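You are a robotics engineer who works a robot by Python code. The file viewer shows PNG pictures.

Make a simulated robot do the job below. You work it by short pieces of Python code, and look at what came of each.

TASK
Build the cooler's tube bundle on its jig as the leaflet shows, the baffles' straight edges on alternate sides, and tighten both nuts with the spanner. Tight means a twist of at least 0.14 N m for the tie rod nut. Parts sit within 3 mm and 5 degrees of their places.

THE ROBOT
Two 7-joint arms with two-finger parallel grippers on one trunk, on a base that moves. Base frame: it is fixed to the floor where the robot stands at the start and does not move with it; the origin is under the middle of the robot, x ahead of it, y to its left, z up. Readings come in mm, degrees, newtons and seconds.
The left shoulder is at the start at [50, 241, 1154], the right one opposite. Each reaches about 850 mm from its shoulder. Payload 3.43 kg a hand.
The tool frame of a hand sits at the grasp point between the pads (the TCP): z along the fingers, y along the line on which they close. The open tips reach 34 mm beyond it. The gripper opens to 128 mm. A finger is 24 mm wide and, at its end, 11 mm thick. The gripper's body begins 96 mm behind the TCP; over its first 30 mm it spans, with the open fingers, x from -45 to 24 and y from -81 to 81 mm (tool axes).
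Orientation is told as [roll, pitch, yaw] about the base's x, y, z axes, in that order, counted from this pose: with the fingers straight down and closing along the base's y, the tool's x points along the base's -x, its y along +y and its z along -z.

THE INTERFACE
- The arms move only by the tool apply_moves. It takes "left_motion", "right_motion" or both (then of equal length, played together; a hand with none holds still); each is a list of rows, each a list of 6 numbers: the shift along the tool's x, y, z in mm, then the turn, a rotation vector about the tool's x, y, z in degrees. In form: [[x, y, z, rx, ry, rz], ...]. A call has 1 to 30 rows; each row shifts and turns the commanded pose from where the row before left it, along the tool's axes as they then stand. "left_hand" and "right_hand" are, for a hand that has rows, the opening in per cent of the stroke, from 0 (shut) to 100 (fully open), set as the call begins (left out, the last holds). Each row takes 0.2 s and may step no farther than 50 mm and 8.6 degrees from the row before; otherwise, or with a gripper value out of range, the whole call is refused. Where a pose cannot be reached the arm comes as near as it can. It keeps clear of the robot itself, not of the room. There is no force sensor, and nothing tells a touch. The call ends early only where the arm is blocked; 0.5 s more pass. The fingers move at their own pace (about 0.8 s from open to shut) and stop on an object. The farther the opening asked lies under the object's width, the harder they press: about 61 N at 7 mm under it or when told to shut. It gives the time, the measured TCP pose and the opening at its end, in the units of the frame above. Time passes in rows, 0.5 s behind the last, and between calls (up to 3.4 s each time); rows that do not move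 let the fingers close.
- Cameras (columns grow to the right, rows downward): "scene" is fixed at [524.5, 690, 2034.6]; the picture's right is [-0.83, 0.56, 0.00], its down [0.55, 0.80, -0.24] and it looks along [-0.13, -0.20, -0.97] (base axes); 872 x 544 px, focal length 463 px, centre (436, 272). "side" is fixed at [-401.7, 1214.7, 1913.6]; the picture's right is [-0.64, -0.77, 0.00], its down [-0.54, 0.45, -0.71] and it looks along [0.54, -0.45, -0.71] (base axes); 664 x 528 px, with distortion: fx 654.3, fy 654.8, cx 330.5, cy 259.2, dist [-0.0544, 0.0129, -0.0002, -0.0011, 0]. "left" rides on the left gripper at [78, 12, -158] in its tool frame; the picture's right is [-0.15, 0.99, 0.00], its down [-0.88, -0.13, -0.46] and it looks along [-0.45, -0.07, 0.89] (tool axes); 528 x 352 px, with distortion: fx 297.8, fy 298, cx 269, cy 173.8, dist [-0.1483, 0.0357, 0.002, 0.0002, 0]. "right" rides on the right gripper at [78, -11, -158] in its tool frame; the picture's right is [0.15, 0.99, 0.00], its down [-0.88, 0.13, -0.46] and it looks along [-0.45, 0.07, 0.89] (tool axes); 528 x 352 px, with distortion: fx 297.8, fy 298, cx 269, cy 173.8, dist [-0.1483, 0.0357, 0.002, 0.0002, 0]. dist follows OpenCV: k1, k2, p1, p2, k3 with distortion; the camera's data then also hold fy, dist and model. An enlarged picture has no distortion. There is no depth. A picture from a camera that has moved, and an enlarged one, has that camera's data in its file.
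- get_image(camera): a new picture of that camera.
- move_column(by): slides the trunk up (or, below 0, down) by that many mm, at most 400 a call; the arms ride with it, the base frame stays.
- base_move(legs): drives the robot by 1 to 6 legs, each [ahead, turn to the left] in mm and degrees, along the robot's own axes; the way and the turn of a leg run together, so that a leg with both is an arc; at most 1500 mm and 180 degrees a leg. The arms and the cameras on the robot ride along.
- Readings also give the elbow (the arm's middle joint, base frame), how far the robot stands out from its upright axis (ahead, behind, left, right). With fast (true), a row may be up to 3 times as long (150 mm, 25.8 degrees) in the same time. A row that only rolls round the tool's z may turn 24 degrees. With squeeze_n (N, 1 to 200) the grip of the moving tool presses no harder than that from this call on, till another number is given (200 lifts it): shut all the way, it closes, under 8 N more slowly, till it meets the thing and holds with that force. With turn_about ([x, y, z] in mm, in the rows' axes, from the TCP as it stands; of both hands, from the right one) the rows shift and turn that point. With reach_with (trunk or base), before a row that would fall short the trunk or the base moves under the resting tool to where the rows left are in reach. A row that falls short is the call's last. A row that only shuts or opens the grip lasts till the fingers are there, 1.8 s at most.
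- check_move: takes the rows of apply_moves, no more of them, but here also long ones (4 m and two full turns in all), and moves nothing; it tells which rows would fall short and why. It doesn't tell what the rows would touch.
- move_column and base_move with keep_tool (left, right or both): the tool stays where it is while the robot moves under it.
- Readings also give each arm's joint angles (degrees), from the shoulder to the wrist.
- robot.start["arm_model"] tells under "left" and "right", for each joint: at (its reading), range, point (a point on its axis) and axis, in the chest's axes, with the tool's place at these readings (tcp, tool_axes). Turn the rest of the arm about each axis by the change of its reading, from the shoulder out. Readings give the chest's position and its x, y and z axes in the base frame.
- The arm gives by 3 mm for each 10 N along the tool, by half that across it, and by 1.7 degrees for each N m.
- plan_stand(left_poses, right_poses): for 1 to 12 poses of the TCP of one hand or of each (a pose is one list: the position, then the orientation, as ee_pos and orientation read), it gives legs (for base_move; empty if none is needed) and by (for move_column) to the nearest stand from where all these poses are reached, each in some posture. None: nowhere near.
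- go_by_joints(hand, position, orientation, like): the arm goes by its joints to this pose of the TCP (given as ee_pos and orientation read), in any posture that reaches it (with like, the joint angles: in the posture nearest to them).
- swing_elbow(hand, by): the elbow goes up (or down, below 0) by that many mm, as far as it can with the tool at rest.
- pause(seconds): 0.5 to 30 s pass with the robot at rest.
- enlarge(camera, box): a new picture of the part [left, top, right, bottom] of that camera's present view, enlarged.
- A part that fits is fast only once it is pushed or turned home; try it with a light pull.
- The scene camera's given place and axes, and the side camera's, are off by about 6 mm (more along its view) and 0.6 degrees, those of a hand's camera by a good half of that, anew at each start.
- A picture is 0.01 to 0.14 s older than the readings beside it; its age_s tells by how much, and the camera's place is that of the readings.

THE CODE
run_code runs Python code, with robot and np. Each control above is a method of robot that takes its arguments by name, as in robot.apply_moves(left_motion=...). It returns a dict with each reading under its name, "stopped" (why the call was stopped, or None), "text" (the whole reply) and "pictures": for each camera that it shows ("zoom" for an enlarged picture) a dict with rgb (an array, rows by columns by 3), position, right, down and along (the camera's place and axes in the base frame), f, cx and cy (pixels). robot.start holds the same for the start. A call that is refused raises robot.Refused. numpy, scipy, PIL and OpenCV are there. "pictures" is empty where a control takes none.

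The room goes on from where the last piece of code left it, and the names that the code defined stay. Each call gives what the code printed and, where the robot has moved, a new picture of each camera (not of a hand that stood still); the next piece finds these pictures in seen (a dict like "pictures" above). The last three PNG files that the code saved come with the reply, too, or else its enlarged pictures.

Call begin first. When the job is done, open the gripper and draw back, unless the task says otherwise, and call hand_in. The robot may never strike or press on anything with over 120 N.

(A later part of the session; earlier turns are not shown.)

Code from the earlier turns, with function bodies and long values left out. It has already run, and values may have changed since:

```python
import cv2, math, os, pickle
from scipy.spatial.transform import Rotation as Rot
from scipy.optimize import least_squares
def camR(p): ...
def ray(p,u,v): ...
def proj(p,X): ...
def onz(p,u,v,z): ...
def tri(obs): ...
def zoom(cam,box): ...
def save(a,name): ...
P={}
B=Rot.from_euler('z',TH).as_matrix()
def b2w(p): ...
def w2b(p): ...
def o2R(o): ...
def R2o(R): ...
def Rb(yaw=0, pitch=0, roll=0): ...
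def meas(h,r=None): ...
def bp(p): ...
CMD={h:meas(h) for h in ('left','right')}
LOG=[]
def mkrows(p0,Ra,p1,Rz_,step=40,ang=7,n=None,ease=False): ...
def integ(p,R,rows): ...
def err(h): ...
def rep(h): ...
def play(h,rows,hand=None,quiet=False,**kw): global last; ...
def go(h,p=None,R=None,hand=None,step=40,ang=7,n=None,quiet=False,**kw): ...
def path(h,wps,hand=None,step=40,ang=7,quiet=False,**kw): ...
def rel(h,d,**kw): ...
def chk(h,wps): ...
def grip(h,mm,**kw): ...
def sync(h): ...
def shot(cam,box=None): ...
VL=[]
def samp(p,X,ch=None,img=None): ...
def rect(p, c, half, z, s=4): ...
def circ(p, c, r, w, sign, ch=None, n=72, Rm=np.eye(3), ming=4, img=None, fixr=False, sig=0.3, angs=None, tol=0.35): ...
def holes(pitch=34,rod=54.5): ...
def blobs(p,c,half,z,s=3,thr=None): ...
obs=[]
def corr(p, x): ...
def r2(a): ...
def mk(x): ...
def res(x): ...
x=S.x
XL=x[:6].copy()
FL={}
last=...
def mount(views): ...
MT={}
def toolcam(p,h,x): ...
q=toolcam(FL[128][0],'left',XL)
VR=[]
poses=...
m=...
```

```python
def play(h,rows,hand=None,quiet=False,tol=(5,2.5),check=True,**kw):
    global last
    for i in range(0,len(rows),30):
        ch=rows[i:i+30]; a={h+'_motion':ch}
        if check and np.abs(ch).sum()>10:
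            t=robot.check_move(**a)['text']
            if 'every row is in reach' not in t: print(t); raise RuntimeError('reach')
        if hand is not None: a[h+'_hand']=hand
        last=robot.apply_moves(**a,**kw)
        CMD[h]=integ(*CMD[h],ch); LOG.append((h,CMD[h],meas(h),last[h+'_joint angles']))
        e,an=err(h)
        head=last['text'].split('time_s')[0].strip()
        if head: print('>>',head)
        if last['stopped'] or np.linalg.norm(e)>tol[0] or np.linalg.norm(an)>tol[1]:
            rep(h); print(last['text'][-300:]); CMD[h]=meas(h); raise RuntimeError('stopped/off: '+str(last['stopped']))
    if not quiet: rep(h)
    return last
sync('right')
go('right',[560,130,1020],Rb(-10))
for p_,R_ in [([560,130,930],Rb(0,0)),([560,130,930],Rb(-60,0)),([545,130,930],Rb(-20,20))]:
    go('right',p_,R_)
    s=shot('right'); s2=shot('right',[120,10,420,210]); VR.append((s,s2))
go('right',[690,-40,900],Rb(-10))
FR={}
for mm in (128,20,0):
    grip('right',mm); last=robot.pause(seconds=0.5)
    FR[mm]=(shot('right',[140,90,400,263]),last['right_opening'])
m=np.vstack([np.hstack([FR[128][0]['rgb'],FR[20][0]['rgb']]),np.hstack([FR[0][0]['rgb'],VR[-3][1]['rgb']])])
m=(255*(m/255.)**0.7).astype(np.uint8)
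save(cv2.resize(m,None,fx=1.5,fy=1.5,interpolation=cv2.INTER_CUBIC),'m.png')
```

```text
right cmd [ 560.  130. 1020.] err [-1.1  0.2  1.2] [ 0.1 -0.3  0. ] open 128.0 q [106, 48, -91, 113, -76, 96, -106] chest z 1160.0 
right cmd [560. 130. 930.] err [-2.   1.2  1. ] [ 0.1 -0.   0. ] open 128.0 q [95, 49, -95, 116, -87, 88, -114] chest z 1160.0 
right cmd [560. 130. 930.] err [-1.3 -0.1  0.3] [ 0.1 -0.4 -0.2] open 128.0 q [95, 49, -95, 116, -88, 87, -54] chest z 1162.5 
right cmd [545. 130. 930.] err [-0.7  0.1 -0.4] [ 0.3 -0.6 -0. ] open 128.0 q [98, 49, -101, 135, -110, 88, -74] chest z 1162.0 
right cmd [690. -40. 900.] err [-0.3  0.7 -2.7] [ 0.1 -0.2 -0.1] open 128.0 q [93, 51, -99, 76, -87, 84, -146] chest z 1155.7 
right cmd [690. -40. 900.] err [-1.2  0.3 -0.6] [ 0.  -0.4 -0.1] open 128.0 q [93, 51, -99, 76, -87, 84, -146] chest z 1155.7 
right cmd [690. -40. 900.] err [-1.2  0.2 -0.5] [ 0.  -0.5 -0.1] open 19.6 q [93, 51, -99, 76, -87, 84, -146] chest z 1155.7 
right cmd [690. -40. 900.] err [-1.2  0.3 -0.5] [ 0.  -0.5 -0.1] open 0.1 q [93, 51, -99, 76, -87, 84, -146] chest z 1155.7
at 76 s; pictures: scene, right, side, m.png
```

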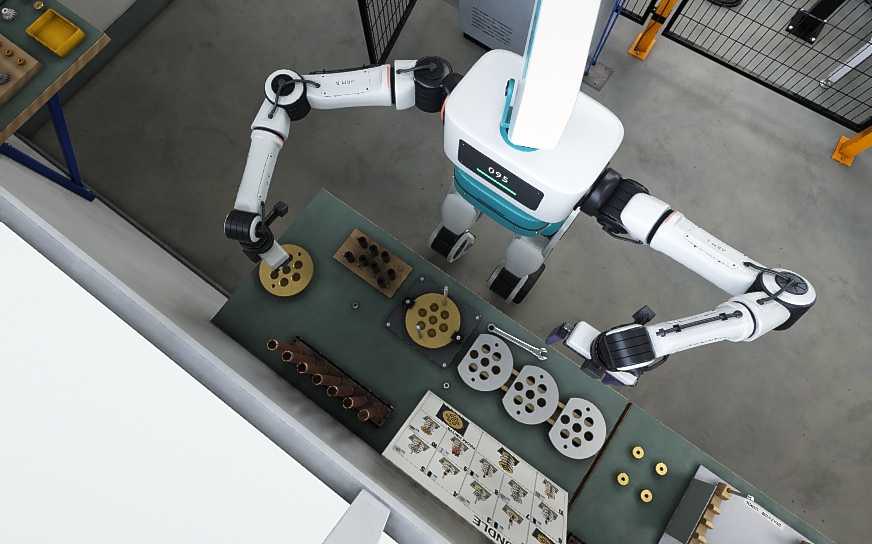

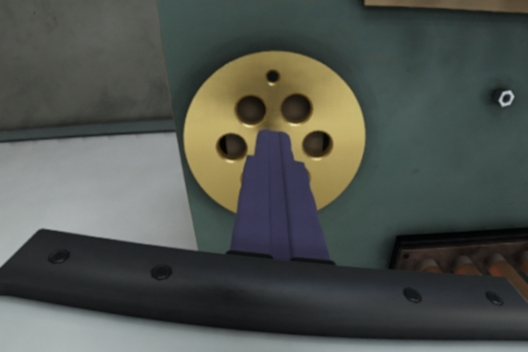

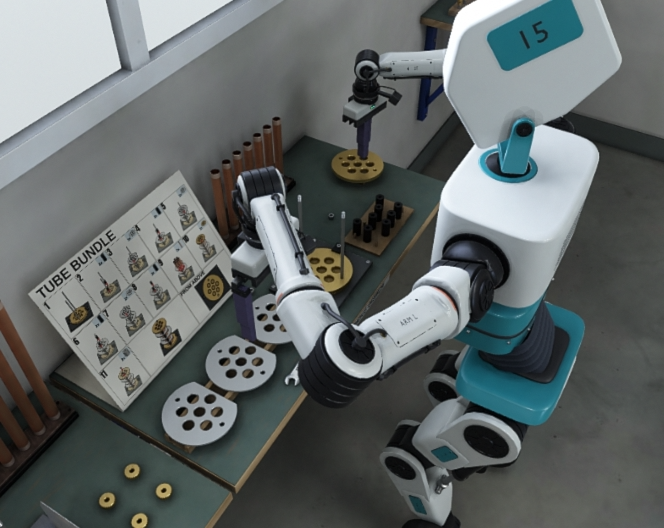

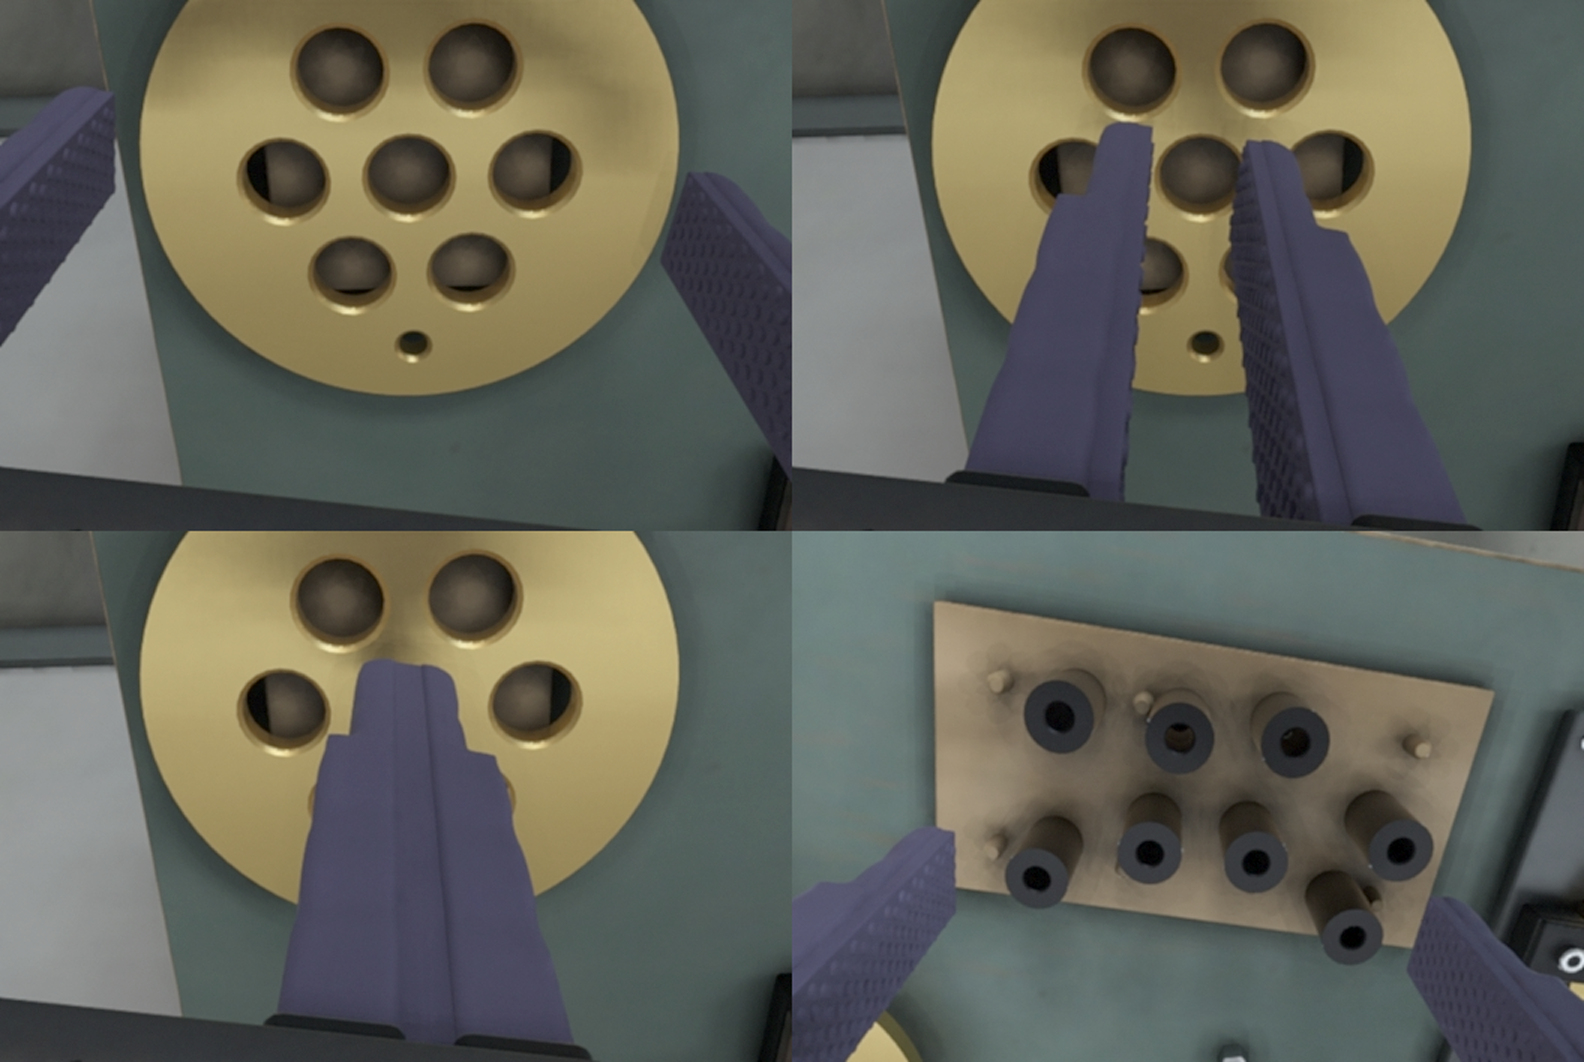

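```python
MT['right']=mount([v[0] for v in VR]); print(MT['right'][1].T.round(4).tolist())
def blobs2(p,c,half,z,s=3):
    im=rect(p,c,half,z,s).astype(float); hu,hv=half
    g=im[...,1]-im[...,2]*0.3
    br=(im[...,0]-im[...,2]>45)&(im[...,1]>90)
    if br.sum()<500: return []
    m=(g<0.62*np.median(g[br])).astype(np.uint8)
    n,lab,st,ce=cv2.connectedComponentsWithStats(m); out=[]
    for i in range(1,n):
        A=st[i,4]/s/s; w,h=st[i,2]/s,st[i,3]/s
        if 0.7<w/h<1.4 and 0.7<A/(w*h)<0.86 and (19<w<28 or 6<w<13):
            out.append([c[0]+hu-ce[i,1]/s,c[1]+hv-ce[i,0]/s,w])
    return np.array(out)
ims=[rect(VR[i][0],(640,60),(150,190),825,1.5) for i in (0,1,2,4,5,11)]
save(np.vstack([np.hstack(ims[:3]),np.hstack(ims[3:])]),'m.png')
for i in range(len(VR)):
    bb=blobs2(VR[i][0],(707,-40),(90,90),825); print(i,len(bb),np.mean(bb,0) if len(bb) else '')
q=toolcam(FR[128][0],'right',np.zeros(6))
for (u,v),y in (((113,93),-64.9),((114,190),-64.9),((688,172),64.9),((661,261),64.9),((1152-792,127),-10.6),((1246-792,141),10.6)):
    o,d=ray(q,(u+.5)/1.5-.5,(v+.5)/1.5-.5); print(o+d*(y-o[1])/d[1], o+d*(34-o[2])/d[2])
```

```text
[  78.45  -12.23 -158.11] [1.19 0.9  0.93]
[[0.1464, 0.9892, 0.0002], [-0.8806, 0.1304, -0.4556], [-0.4507, 0.0665, 0.8902]]
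0 8 [702.6  -34.03  21.17]
1 9 [702.5  -36.33  21.96]
2 9 [704.6  -37.91  21.74]
3 8 [697.56 -36.45  23.08]
4 8 [697.1  -38.18  22.58]
5 9 [704.29 -36.5   21.96]
6 9 [701.7  -37.09  21.96]
7 7 [690.21 -46.23  22.67]
8 0 
9 8 [696.72 -45.61  20.92]
10 2 [732.56 -42.72  24.  ]
11 0 
12 0 
13 6 [715.07 -41.44  22.67]
[ 15.59 -64.9   27.62] [ 13.43 -66.71  34.  ]
[ -7.97 -64.9   28.52] [-10.5  -66.45  34.  ]
[16.3  64.9  27.18] [14.01 67.74 34.  ]
[-6.25 64.9  26.16] [-9.85 68.18 34.  ]
[ 21.63 -10.6   10.34] [ 13.66 -10.37  34.  ]
[16.39 10.6  25.41] [13.49 11.67 34.  ]
at 76 s; pictures: m.png
```

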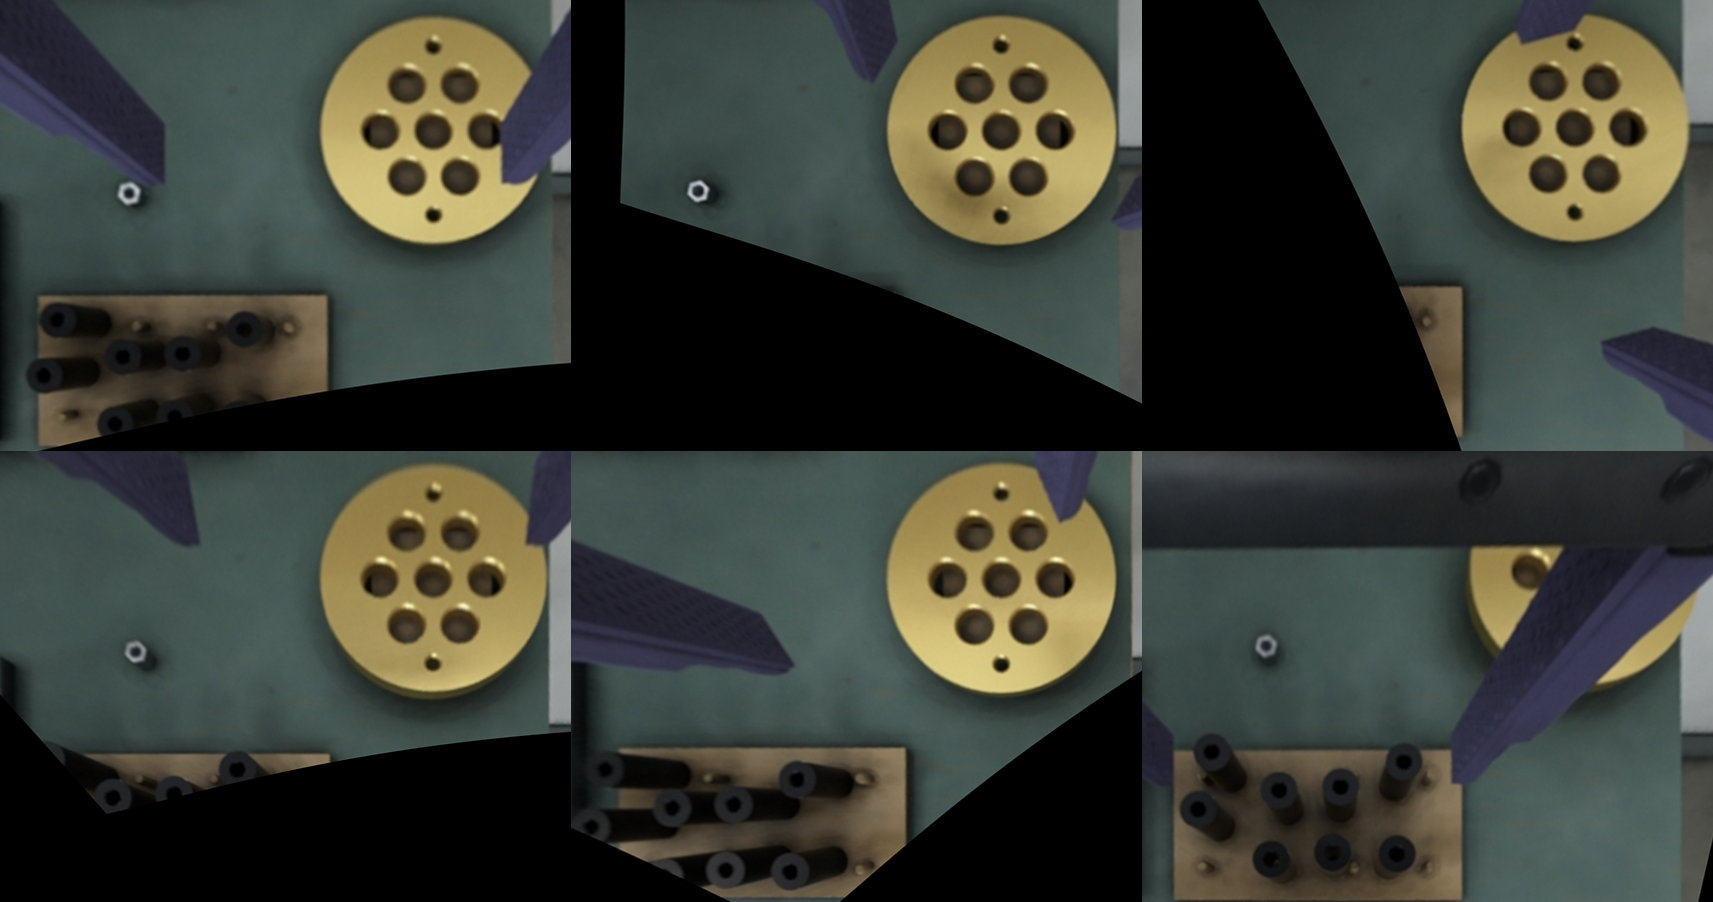

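```python
def fused(s,h):
    Rt=camR(s).T@MT[h][1].T; tt=s['position']-Rt@MT[h][0]
    t,R=s['tool']; return (t+tt)/2,Rot.from_matrix(np.array([R,Rt])).mean().as_matrix()
def withtool(s,h,t,R,X):
    c=toolcam(s,h,X); q=dict(s); q['position']=t+R@c['position']
    for k in ('right','down','along'): q[k]=R@c[k]
    return q
def pert(t,R,d): return t+d[:3],Rot.from_rotvec(np.radians(d[3:])).as_matrix()@R
H=holes(33.9,53.9); obsR=[]
for i in range(len(VR)):
    s=VR[i][0]; bb=blobs2(s,(707,-40),(90,90),825)
    for x_,y_,w in bb:
        d=np.linalg.norm(np.array([703,-38])+H*1.04-[x_,y_],axis=1); k=d.argmin()
        if d[k]<9 and ((k>=7)==(w<15)): obsR.append((i,k,proj(s,[x_,y_,825])[0]))
    for sv in (s,):
        im=rect(sv,(672,166),25,805,4).astype(float); g=im.min(2); 
        if g.max()>170 and (im.sum(2)==0).mean()<0.05:
            m=(g>130).astype(np.uint8); n,lab,st,ce=cv2.connectedComponentsWithStats(m); j=1+st[1:,4].argmax()
            hull=cv2.convexHull(np.argwhere(lab==j)[:,::-1].astype(np.int32)); M_=cv2.moments(hull)
            if 100<M_['m00']/16<260: obsR.append((i,9,proj(s,[672+25-M_['m01']/M_['m00']/4,166+25-M_['m10']/M_['m00']/4,805])[0]))
print(np.bincount([o[0] for o in obsR]),sum(o[1]==9 for o in obsR))
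px=lambda L:(np.array(L,float)+.5)/1.5-.5
fing={'right':(FR[128][0],px([(113,93),(114,190),(688,172),(661,261),(1152-792,127),(1246-792,141)]),np.array([[11.5,-64.8,34],[-11.5,-64.8,34],[11.5,64.8,34],[-11.5,64.8,34],[11.5,-10.6,34],[11.5,10.6,34]])),
'left':(FL[128][0],px([(116,167),(143,255),(677,88),(677,180),(344,667-531),(437,652-531)]),np.array([[11.5,-64.9,34],[-11.5,-64.9,34],[11.5,64.9,34],[-11.5,64.9,34],[11.5,-10.85,34],[11.5,10.85,34]]))}
def fit(h,V,ob,mkf,y0,sg):
    ny=len(y0); F=[fused(v[0],h) for v in V]
    def res(x):
        M=mkf(x[6:6+ny]); out=[]
        for i in range(len(V)):
            d=x[6+ny+6*i:12+ny+6*i]; o=[a for a in ob if a[0]==i]
            if o:
                q=withtool(V[i][0],h,*pert(*F[i],d),x[:6])
                out.append(((proj(q,M[[a[1] for a in o]])-np.array([a[2] for a in o]))/sg).ravel())
            out.append(d/np.array([.6,.6,.6,.06,.06,.06]))
        out.append(x[:6]/np.array([4,4,4,.5,.5,.5]))
        s,uv,X=fing[h]; out.append(((proj(toolcam(s,h,x[:6]),X)-uv)/1.0).ravel())
        return np.concatenate(out)
    S=least_squares(res,np.r_[np.zeros(6),y0,np.zeros(6*len(V))],loss='soft_l1'); x=S.x
    print(h,x[:6],x[6:6+ny],np.std(S.fun)); print(np.sqrt(np.diag(np.linalg.inv(S.jac.T@S.jac)))[:6+ny]); print('fing',S.fun[-12:]); print(np.std(x[6+ny:].reshape(-1,6),0))
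    return x
xl=fit('left',VL,obs,mk,[34,54.5,822,600,535,0,600,674,0,600,813,0],0.3)
mk2=lambda y:np.vstack([np.c_[y[3:5]+holes(y[0],y[1])@r2(y[5]).T,np.full(9,y[2])],y[6:9]])
xr=fit('right',VR,obsR,mk2,[34,54,825,703,-38,0,672,166,805],0.4)
XC={'left':xl[:6],'right':xr[:6]}
for h in XC: print(toolcam(VL[0][0],h,XC[h])['position'])
```

```text
[ 9 10  9  8  8  9  9  8  1  9  3] 6
left [-0.37  1.71  3.    0.04 -0.23 -0.08] [ 33.94  53.91 824.48 594.3  535.53  -0.3  595.06 673.25  -0.34 595.83 811.1   -0.33] 0.3715013252587035
[0.38 0.34 0.51 0.08 0.1  0.12 0.11 0.17 0.79 0.39 0.42 0.15 0.35 0.27 0.15 0.56 0.6  0.17]
fing [-0.15 -0.06 -0.09 -0.89 -0.22  0.01 -0.23  1.76 -0.61 -0.71 -0.13  0.5 ]
[0.44 0.35 0.3  0.02 0.01 0.02]
right [-0.83  0.9   8.11  0.05 -0.04  0.18] [ 33.88  53.68 831.2  701.66 -36.87  -0.07 669.06 166.99 812.18] 0.33852358613832817
[0.54 0.56 0.53 0.15 0.14 0.11 0.12 0.2  0.87 0.42 0.36 0.14 0.51 0.48 0.99]
fing [ 0.52  0.17 -0.06 -0.09  0.18  0.48 -0.75  0.3   0.14  0.23  0.09 -0.44]
[0.29 0.46 0.21 0.01 0.01 0.02]
[  74.62   10.97 -156.74]
[  73.88  -12.4  -151.3 ]
at 76 s; pictures: none, as the robot has not moved
```

```python
def cal(s):
    h=s['cam']
    if h in XC:
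        t,R=fused(s,h); q=withtool(s,h,t,R,XC[h]); q['T']=(t,R); return q
    return corr(s,XF[h]) if h in XF else s
XF={}
def look(cam,box=None): return cal(shot(cam,box))
def lookat(cam,X,half=44):
    s=look(cam); u,v=proj(s,X)[0]; Hh,W=s['rgb'].shape[:2]; hv=half*Hh/W
    u=np.clip(u,half,W-half); v=np.clip(v,hv,Hh-hv)
    return look(cam,[round(u-half),round(v-hv),round(u+half),round(v+hv)])
def mosaic(ims,nc=2,name='m.png',sc=1,gam=1):
    ims=[i['rgb'] if isinstance(i,dict) else i for i in ims]
    Hh=max(i.shape[0] for i in ims); W=max(i.shape[1] for i in ims); nr=-(-len(ims)//nc)
    m=np.zeros((nr*Hh,nc*W,3),np.uint8)
    for k,i in enumerate(ims): m[k//nc*Hh:k//nc*Hh+i.shape[0],k%nc*W:k%nc*W+i.shape[1]]=i
    if gam!=1: m=(255*(m/255.)**gam).astype(np.uint8)
    if sc!=1: m=cv2.resize(m,None,fx=sc,fy=sc,interpolation=cv2.INTER_CUBIC)
    save(m,name)
path('right',[([600,60,1000],Rb(-10)),([500,60,1050],Rb(0))],hand=100)
JL=[]
for p_,R_ in [([585,400,1100],Rb(0)),([585,370,1090],Rb(-60,10)),([590,390,1060],Rb(-90,40)),([560,380,1075],Rb(-20,35))]:
    go('left',p_,R_)
    JL.append([lookat('left',[532,364,1023]),lookat('left',[640,364,1023]),lookat('left',[586,364,824],90)])
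mosaic([a for b in JL for a in b],3)
```

```text
right cmd [ 500.   60. 1050.] err [-2.9  2.8 -0.7] [ 0.2 -0.6  0. ] open 128.0 q [113, 65, -89, 124, -70, 102, -119] chest z 1153.6 
left hand would fall short: row 8, 9 (row 8: joint 2 at its end (1 is at the shoulder); short by 35.0 mm and 0.0 degrees; another posture of the arm reaches the last pose; with reach_with the robot looks for a place from which the rows are in reach)
Traceback (most recent call last):
  File "code20", line 24, in <module>
    go('left',p_,R_)
    ~~^^^^^^^^^^^^^^
  File "code9", line 39, in go
    return play(h,mkrows(*CMD[h],p,R,step,ang,n,ease=n is None),hand,quiet,**kw)
  File "code17", line 8, in play
    if 'every row is in reach' not in t: print(t); raise RuntimeError('reach')
                                                   ^^^^^^^^^^^^^^^^^^^^^^^^^^^
RuntimeError: reach
at 78 s; pictures: scene, right, side
```

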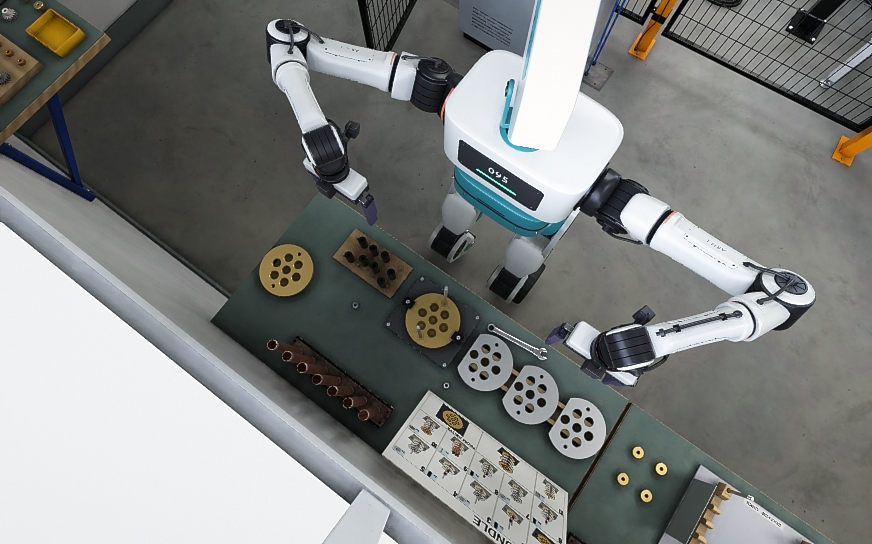

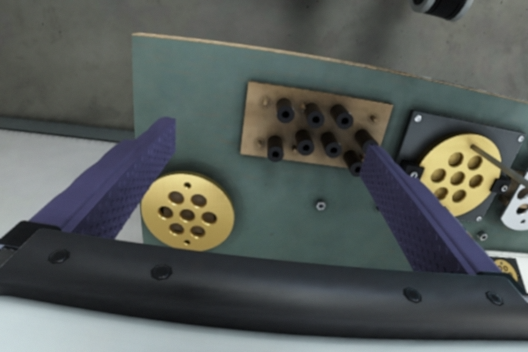

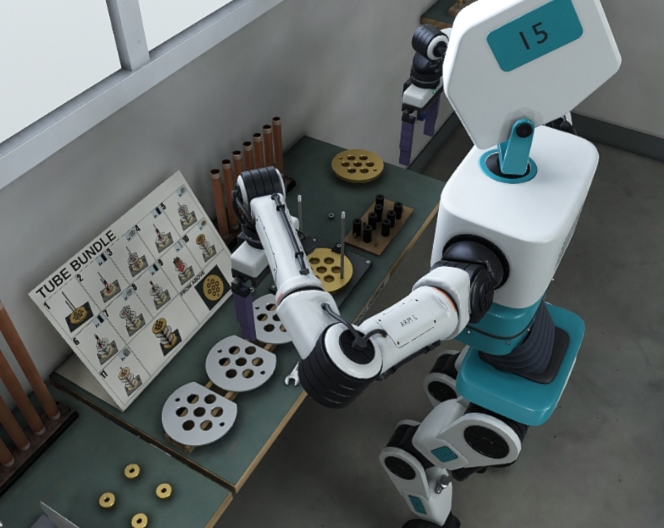

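```python
AM=robot.start['arm_model']
def chest(): return w2b(last['chest position']),B.T@np.array(last['chest axes']).T
def fk(h,q,ch=None,allp=False):
    m=AM[h]; R=np.eye(3); t=np.zeros(3); pts=[]
    for i in range(7):
        a=np.array(m['axis'][i]); a=a/np.linalg.norm(a); p=np.array(m['point'][i]); pts.append(R@p+t)
        Ri=Rot.from_rotvec(a*np.radians(q[i]-m['at'][i])).as_matrix(); t=t+R@(p-Ri@p); R=R@Ri
    c,C=ch or chest()
    tp=c+C@(R@np.array(m['tcp'])+t); TR=C@R@np.array(m['tool_axes']).T
    return (tp,TR,np.array([c+C@p for p in pts])) if allp else (tp,TR)
def ik(h,p,R,q0,ch=None,w=0.02,marg=3):
    rg=np.array(AM[h]['range']); q0=np.clip(q0,rg[:,0]+marg+.1,rg[:,1]-marg-.1); ch=ch or chest()
    def f(q):
        t,S=fk(h,q,ch); return np.r_[t-p,np.degrees(Rot.from_matrix(S@R.T).as_rotvec())*4,w*(q-q0)]
    S=least_squares(f,q0,bounds=(rg[:,0]+marg,rg[:,1]-marg)); return S.x,np.linalg.norm(S.fun[:6])
for h in CMD: print(fk(h,last[h+'_joint angles'])[0],meas(h)[0])
print(chest())
for q0 in ([105,48,-91,113,-76,96,-106],[105,48,-91,113,104,-96,74]):
  for p_,R_ in [([500,680,1080],Rb(0)),([585,364,1100],Rb(0)),([595,811,850],Rb(0)),([585,364,900],Rb(0)),([585,364,1060],Rb(-180))]:
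    q,e=ik('left',np.array(p_),R_,q0); print(p_,q.round(),round(e,1),fk('left',q,allp=True)[2][3].round())
```

```text
[ 499.46  678.28 1080.3 ] [ 499.73  679.44 1080.  ]
[ 497.12   61.17 1049.6 ] [ 497.06   62.81 1049.3 ]
(array([ 155.03,  331.41, 1153.6 ]), array([[ 1.  ,  0.02,  0.  ],
       [-0.02,  1.  , -0.  ],
       [-0.  ,  0.  ,  1.  ]]))
[500, 680, 1080] [ 117.   76.  -88.  118.  -70.  112. -134.] 0.0 [ 296.  867. 1197.]
[585, 364, 1100] [ 112.   17.  -86.   88.  -69.  101. -106.] 0.0 [ 488.  641. 1270.]
[595, 811, 850] [  91.   76. -103.   90.  -90.   78. -165.] 0.0 [ 307.  867. 1150.]
[585, 364, 900] [  93.   20.  -97.   98.  -88.   84. -101.] 0.0 [ 508.  653. 1167.]
[585, 364, 1060] [ 132.   13. -118.   92.  -48.   77.   64.] 0.0 [ 442.  622. 1353.]
[500, 680, 1080] [ 117.   76.  -88.  118.  110. -112.   46.] 0.0 [ 296.  867. 1197.]
[585, 364, 1100] [ 112.   17.  -86.   88.  111. -101.   74.] 0.0 [ 488.  641. 1270.]
[595, 811, 850] [  91.   76. -103.   90.   90.  -78.   15.] 0.0 [ 307.  867. 1150.]
[585, 364, 900] [ 93.  20. -97.  98.  92. -84.  79.] 0.0 [ 508.  653. 1167.]
[585, 364, 1060] [ 138.   13. -144.   83.  161.  -68.  169.] 190.0 [ 425.  628. 1369.]
at 78 s; pictures: none, as the robot has not moved
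```

```python
def joints(h,p,R,like):
    global last
    last=robot.go_by_joints(hand=h,position=b2w(p).tolist(),orientation=R2o(B@R).tolist(),like=[float(a) for a in like])
    CMD[h]=(np.array(p,float),R); rep(h)
    e,a=err(h)
    if last['stopped'] or np.linalg.norm(e)>5 or np.linalg.norm(a)>2: sync(h); raise RuntimeError(last['text'])
def preview(h,q1):
    q0=np.array(last[h+'_joint angles'])
    for f in np.linspace(0,1,7):
        t,R,pp=fk(h,q0+(q1-q0)*f,allp=True); print(t.round(),R[:,2].round(1),'elbow',pp[3].round(),'wrist',pp[5].round())
go('left',[520,760,1110],Rb(0,10))
q1,e=ik('left',np.array([520,760,1110]),Rb(0,10),[117,70,-88,118,110,-100,46]); print(q1,e); preview('left',q1)
```

```text
left cmd [ 520.  760. 1110.] err [0.2 1.4 0.5] [-0.4 -0.3  0.3] open 127.9 q [-10, 98, 42, 110, 105, -107, 28] chest z 1153.6 
[ 130.89   84.52  -96.05  110.73  101.92 -112.     29.21] 0.020856013047232214
[ 520.  761. 1112.] [ 0.2 -0.  -1. ] elbow [ 237.  877. 1205.] wrist [ 478.  762. 1344.]
[ 510.  776. 1107.] [ 0.2 -0.  -1. ] elbow [ 223.  880. 1193.] wrist [ 467.  781. 1339.]
[ 506.  780. 1099.] [ 0.2 -0.1 -1. ] elbow [ 219.  881. 1179.] wrist [ 463.  792. 1331.]
[ 507.  775. 1093.] [ 0.2 -0.1 -1. ] elbow [ 225.  882. 1168.] wrist [ 466.  794. 1325.]
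[ 513.  767. 1093.] [ 0.2 -0.1 -1. ] elbow [ 236.  881. 1164.] wrist [ 472.  786. 1325.]
[ 518.  760. 1099.] [ 0.2 -0.1 -1. ] elbow [ 247.  880. 1170.] wrist [ 478.  773. 1331.]
[ 520.  760. 1110.] [ 0.2 -0.  -1. ] elbow [ 252.  878. 1184.] wrist [ 479.  760. 1342.]
at 79 s; pictures: scene, left, side
```

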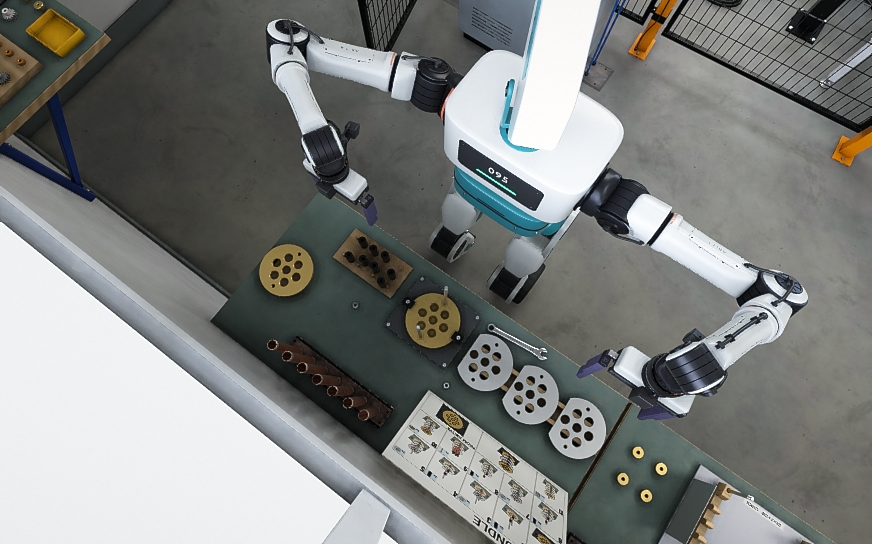

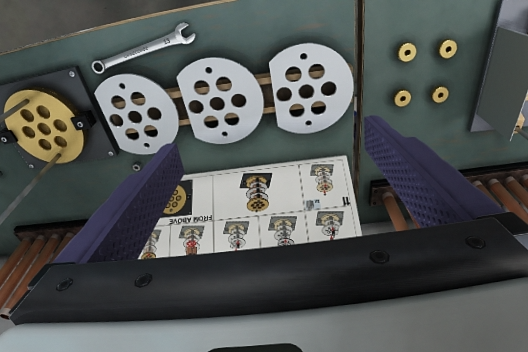

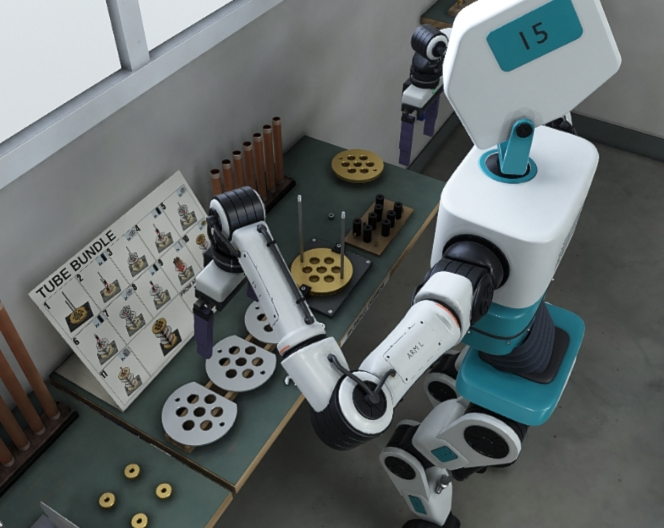

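```python
joints('left',[520,760,1110],Rb(0,10),q1)
JL=[]
for p_,R_ in [([585,400,1100],Rb(0)),([585,370,1090],Rb(-60,10)),([590,390,1070],Rb(-90,40)),([560,380,1080],Rb(-20,35))]:
    go('left',p_,R_)
    JL.append([lookat('left',[532,364,1023]),lookat('left',[640,364,1023]),lookat('left',[586,364,824],90)])
mosaic([a for b in JL for a in b],3)
```

```text
left cmd [ 520.  760. 1110.] err [ 0.2 -1.1 -1.5] [-0.1 -0.   0.2] open 127.9 q [97, 85, -61, 112, 100, -114, 30] chest z 1159.3 
left cmd [ 585.  400. 1100.] err [-2.6 -0.6  0.9] [ 0.1 -0.  -0.1] open 127.9 q [111, 24, -84, 93, 110, -103, 73] chest z 1157.5 
left cmd [ 585.  370. 1090.] err [ 0.1 -0.3 -1.7] [ 0.1 -0.  -0.1] open 127.9 q [103, 25, -76, 99, 102, -97, 18] chest z 1158.3 
left cmd [ 590.  390. 1070.] err [-0.1 -0.7  0.5] [0.1 0.  0.2] open 127.9 q [83, 46, -64, 107, 110, -76, -26] chest z 1157.9 
left cmd [ 560.  380. 1080.] err [-0.5  0.1 -1.1] [ 0.1 -0.2  0. ] open 127.9 q [103, 32, -76, 131, 77, -93, 79] chest z 1156.4
at 94 s; pictures: scene, left, side, m.png
```

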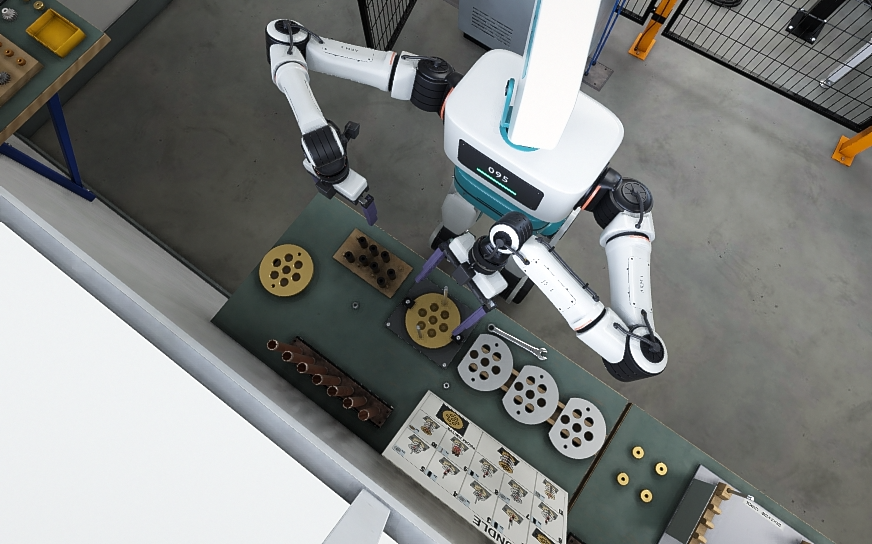

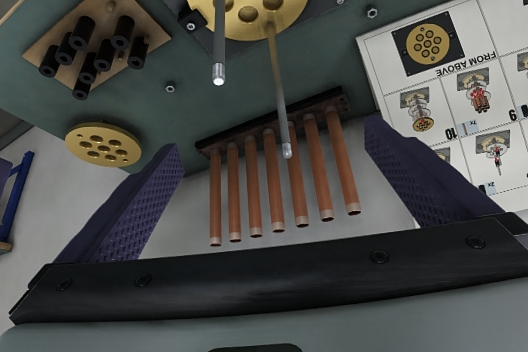

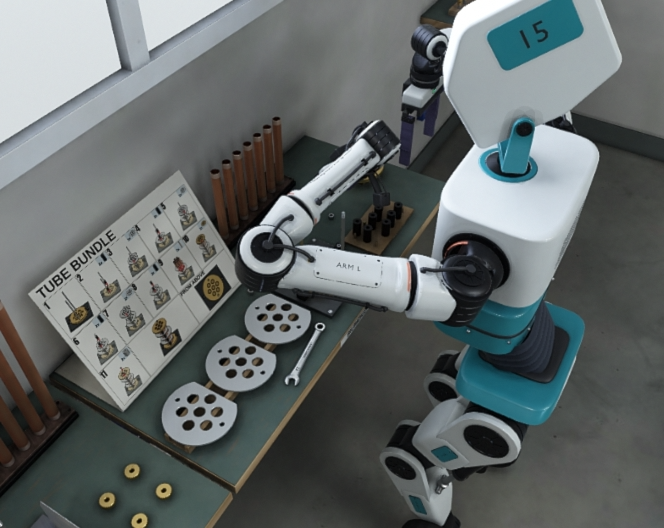

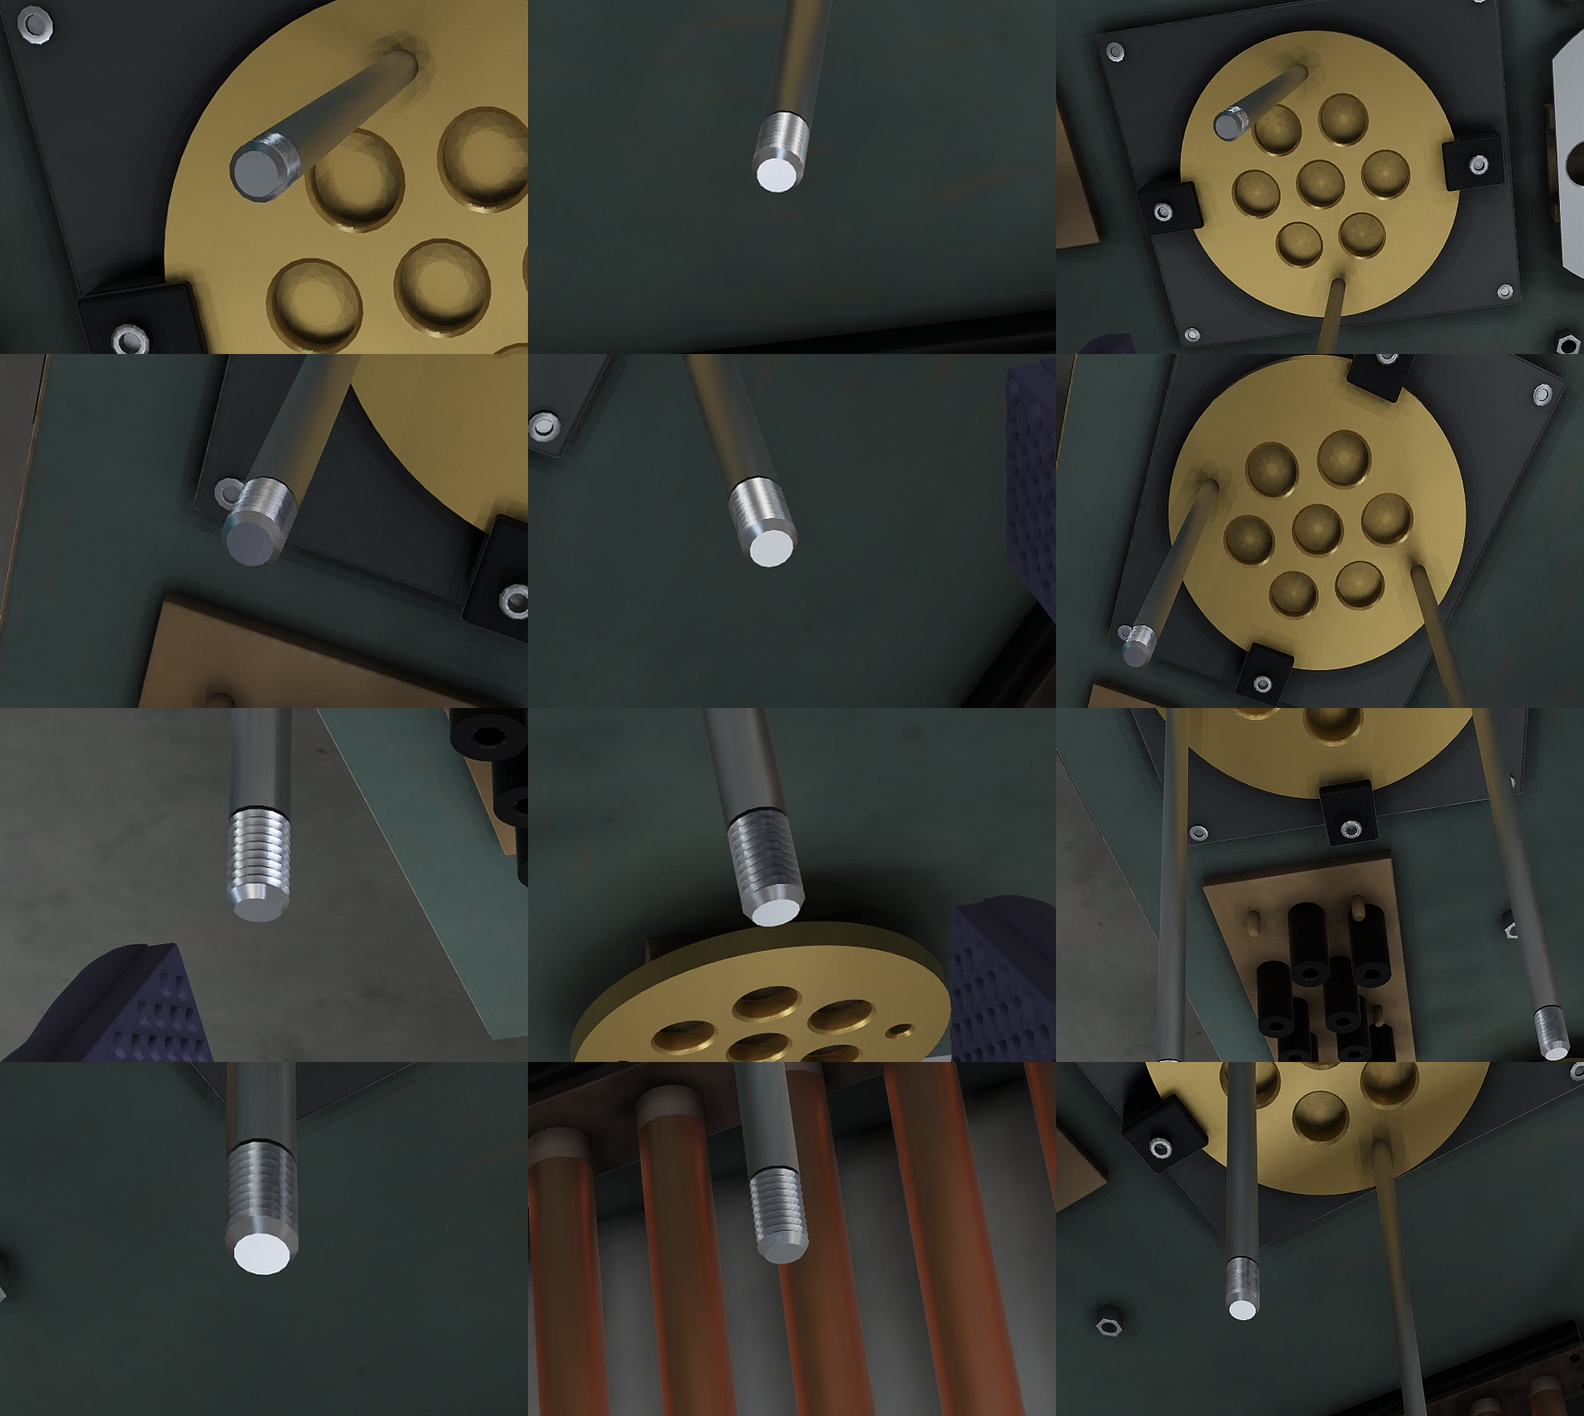

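```python
A_=[(256,174),(250,543-354),(258,909-708),(262,1253-1062)]
B_=[(776-528,174),(771-528,548-354),(776-528,912-708),(783-528,1249-1062)]
RA,e=tri([(JL[i][0],*A_[i]) for i in range(4)]); print(RA,np.round(e,2))
RB,e=tri([(JL[i][1],*B_[i]) for i in range(4)]); print(RB,np.round(e,2)); print(np.linalg.norm(RA-RB))
for i in range(4):
    print(onz(JL[i][0],*A_[i],RA[2]),onz(JL[i][1],*B_[i],RB[2]))
cL,e=tri([(JL[0][2],1163-1056,212),(JL[1][2],1262-1056,684-354),(JL[2][2],1351-1056,829-708),(JL[3][2],1160-1056,1148-1062)]); print('clampscrew',cL,e)
s1,e=tri([(JL[0][2],1115-1056,51),(JL[1][0],230,493-354),(JL[2][2],1198-1056,832-708)]); print('scr1',s1,e)
for z in (820,824,828):
  for i in (0,1):
    o=circ(JL[i][2],[(RA[0]+RB[0])/2,(RA[1]+RB[1])/2,z],73,6,-1,0); print(z,o['c'],o['r'],o['q'])
print('rod dia',[ (lambda s,a,b:np.linalg.norm(onz(s,a[0],a[1],RA[2])-onz(s,b[0],b[1],RA[2])))(JL[3][0],(234,191),(290,191))], 62/JL[2][0]['f']*((RA-[0,0,8]-JL[2][0]['position'])@JL[2][0]['along']))
print('thread end',[tri([(JL[2][0],260,815-708),(JL[3][0],261,1152-1062)])])
```

```text
[ 530.27  363.26 1025.28] [0.66 0.38 0.21 0.62]
[ 638.15  362.66 1025.18] [0.62 0.18 0.04 0.74]
107.88816219058042
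[ 530.23  362.58 1025.28] [ 638.04  362.05 1025.18]
[ 529.89  363.33 1025.28] [ 638.03  362.54 1025.18]
[ 530.39  363.64 1025.28] [ 638.17  362.73 1025.18]
[ 530.72  363.7  1025.28] [ 638.35  363.37 1025.18]
clampscrew [583.82 282.21 838.21] [0.5546031080407169, 0.669807970954574, 0.2462146940541909, 0.5198311776638828]
scr1 [507.46 271.63 811.16] [0.43743069326032835, 0.5655503000785088, 0.12985544599942866]
820 [585.64 361.44 820.  ] 73.11418120158773 0.8611111111111112
820 [584.6  361.38 820.  ] 73.24302763781297 0.75
824 [584.91 361.92 824.  ] 72.44891047419543 0.875
824 [584.2  362.38 824.  ] 72.5406264750505 0.7361111111111112
828 [584.21 362.34 828.  ] 71.79793462026694 0.8888888888888888
828 [583.83 363.38 828.  ] 71.8272842601975 0.7638888888888888
rod dia [np.float64(6.0152859121244395)] 8.123359857538754
thread end [(array([ 530.27,  363.83, 1010.66]), [0.3457577721276483, 0.34575777212750947])]
at 94 s; pictures: none, as the robot has not moved
```

```python
RA=np.array([530.3,363.2,1025.2]); RB=np.array([638.2,362.7,1025.2]); JC=(RA+RB)/2
SP0={k:w2b(P[k])[:2]+[-11,3] for k in ['s%d'%i for i in range(1,9)]}
W=[cal(VR[i][1]) for i in (11,12,13)]
for z in (846,850):
  for k,c in SP0.items():
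    out=[]
    for s in W:
        o=circ(s,[*c,z],5,4.5,1,ming=1.0); 
        if o: o=circ(s,o['c'],4.7,2,1,ming=1.0)
        if o: out+=[np.r_[o['c'][:2],o['r'],o['q']].round(1).tolist()]
    print(z,k,out)
mosaic([rect(s,(550,140),(60,90),848,3) for s in W],2,gam=0.6)
go('left',[560,620,1080],Rb(-40,20))
q1,e=ik('right',np.array([500,60,1050]),Rb(60,30),[100,65,-89,110,110,-80,0]); print(q1,e); preview('right',q1)
```

```text
846 s1 [[521.7, 82.9, 4.1, 0.4], [520.8, 83.2, 4.6, 0.9], [523.8, 82.6, 4.9, 0.8]]
846 s2 [[522.1, 117.2, 5.0, 0.2], [521.8, 121.4, 4.7, 0.9], [524.8, 121.1, 4.9, 0.8]]
846 s3 [[518.5, 159.5, 4.8, 1.0], [517.9, 157.9, 4.8, 0.9], [520.8, 158.0, 5.0, 0.9]]
846 s4 [[548.5, 202.9, 4.9, 1.0], [547.9, 201.2, 5.0, 1.0], [550.8, 201.7, 4.9, 0.9]]
846 s5 [[582.7, 194.7, 4.8, 1.0], [582.0, 192.9, 4.9, 1.0], [585.0, 193.3, 4.7, 0.9]]
846 s6 [[559.8, 154.7, 4.9, 0.9], [559.0, 153.1, 4.8, 0.9], [562.1, 153.1, 4.9, 0.9]]
846 s7 [[561.7, 118.0, 4.9, 0.9], [560.9, 116.5, 4.7, 0.9], [564.0, 116.3, 4.9, 0.8]]
846 s8 [[576.4, 80.2, 4.8, 0.9], [575.7, 78.9, 4.7, 0.9], [578.9, 78.3, 4.8, 0.9]]
850 s1 [[520.8, 81.8, 4.4, 0.2], [521.4, 83.4, 4.9, 0.3], [521.9, 83.4, 4.7, 0.5]]
850 s2 [[522.0, 121.7, 4.4, 0.6], [521.6, 122.6, 4.6, 0.9], [522.8, 121.9, 4.8, 0.9]]
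850 s3 [[517.9, 158.8, 4.7, 1.0], [517.8, 158.4, 4.7, 1.0], [518.9, 158.1, 4.9, 0.9]]
850 s4 [[547.4, 201.5, 4.8, 1.0], [547.2, 200.9, 4.9, 1.0], [548.2, 200.8, 4.8, 0.9]]
850 s5 [[581.0, 193.4, 4.7, 1.0], [580.8, 192.8, 4.8, 1.0], [581.8, 192.7, 4.6, 0.9]]
850 s6 [[558.5, 154.1, 4.8, 0.9], [559.7, 152.7, 4.4, 0.4], [559.3, 153.2, 4.8, 0.9]]
850 s7 [[560.4, 118.1, 4.8, 0.9], [560.0, 117.8, 4.6, 0.8], [561.6, 116.4, 4.7, 0.5]]
850 s8 [[574.9, 80.8, 4.8, 0.8], [574.9, 79.7, 4.7, 0.5], [575.8, 79.9, 4.7, 0.9]]
left cmd [ 560.  620. 1080.] err [2.6 2.3 1.6] [-0.5 -0.1 -0. ] open 127.9 q [94, 76, -65, 120, 104, -94, 8] chest z 1157.8 
[105.39  89.91 -83.59 130.94 113.69 -77.62 -17.42] 0.006003611039774544
[ 498.   61. 1049.] [ 0.  0. -1.] elbow [ 336. -184. 1215.] wrist [ 496.   60. 1285.]
[ 453.  201. 1111.] [-0.2  0.7 -0.7] elbow [ 318. -194. 1205.] wrist [ 490.   41. 1280.]
[ 477.  256. 1249.] [-0.   1.  -0.1] elbow [ 299. -203. 1196.] wrist [ 482.   22. 1275.]
[ 573.  209. 1333.] [0.4 0.9 0.3] elbow [ 279. -210. 1187.] wrist [ 473.    4. 1270.]
[ 658.  120. 1284.] [0.8 0.6 0.1] elbow [ 259. -215. 1179.] wrist [ 464.  -12. 1265.]
[ 639.   66. 1148.] [ 0.8  0.4 -0.5] elbow [ 238. -219. 1172.] wrist [ 453.  -28. 1260.]
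[ 500.   60. 1050.] [ 0.2  0.4 -0.9] elbow [ 216. -221. 1165.] wrist [ 441.  -42. 1254.]
at 96 s; pictures: scene, left, side, m.png
```

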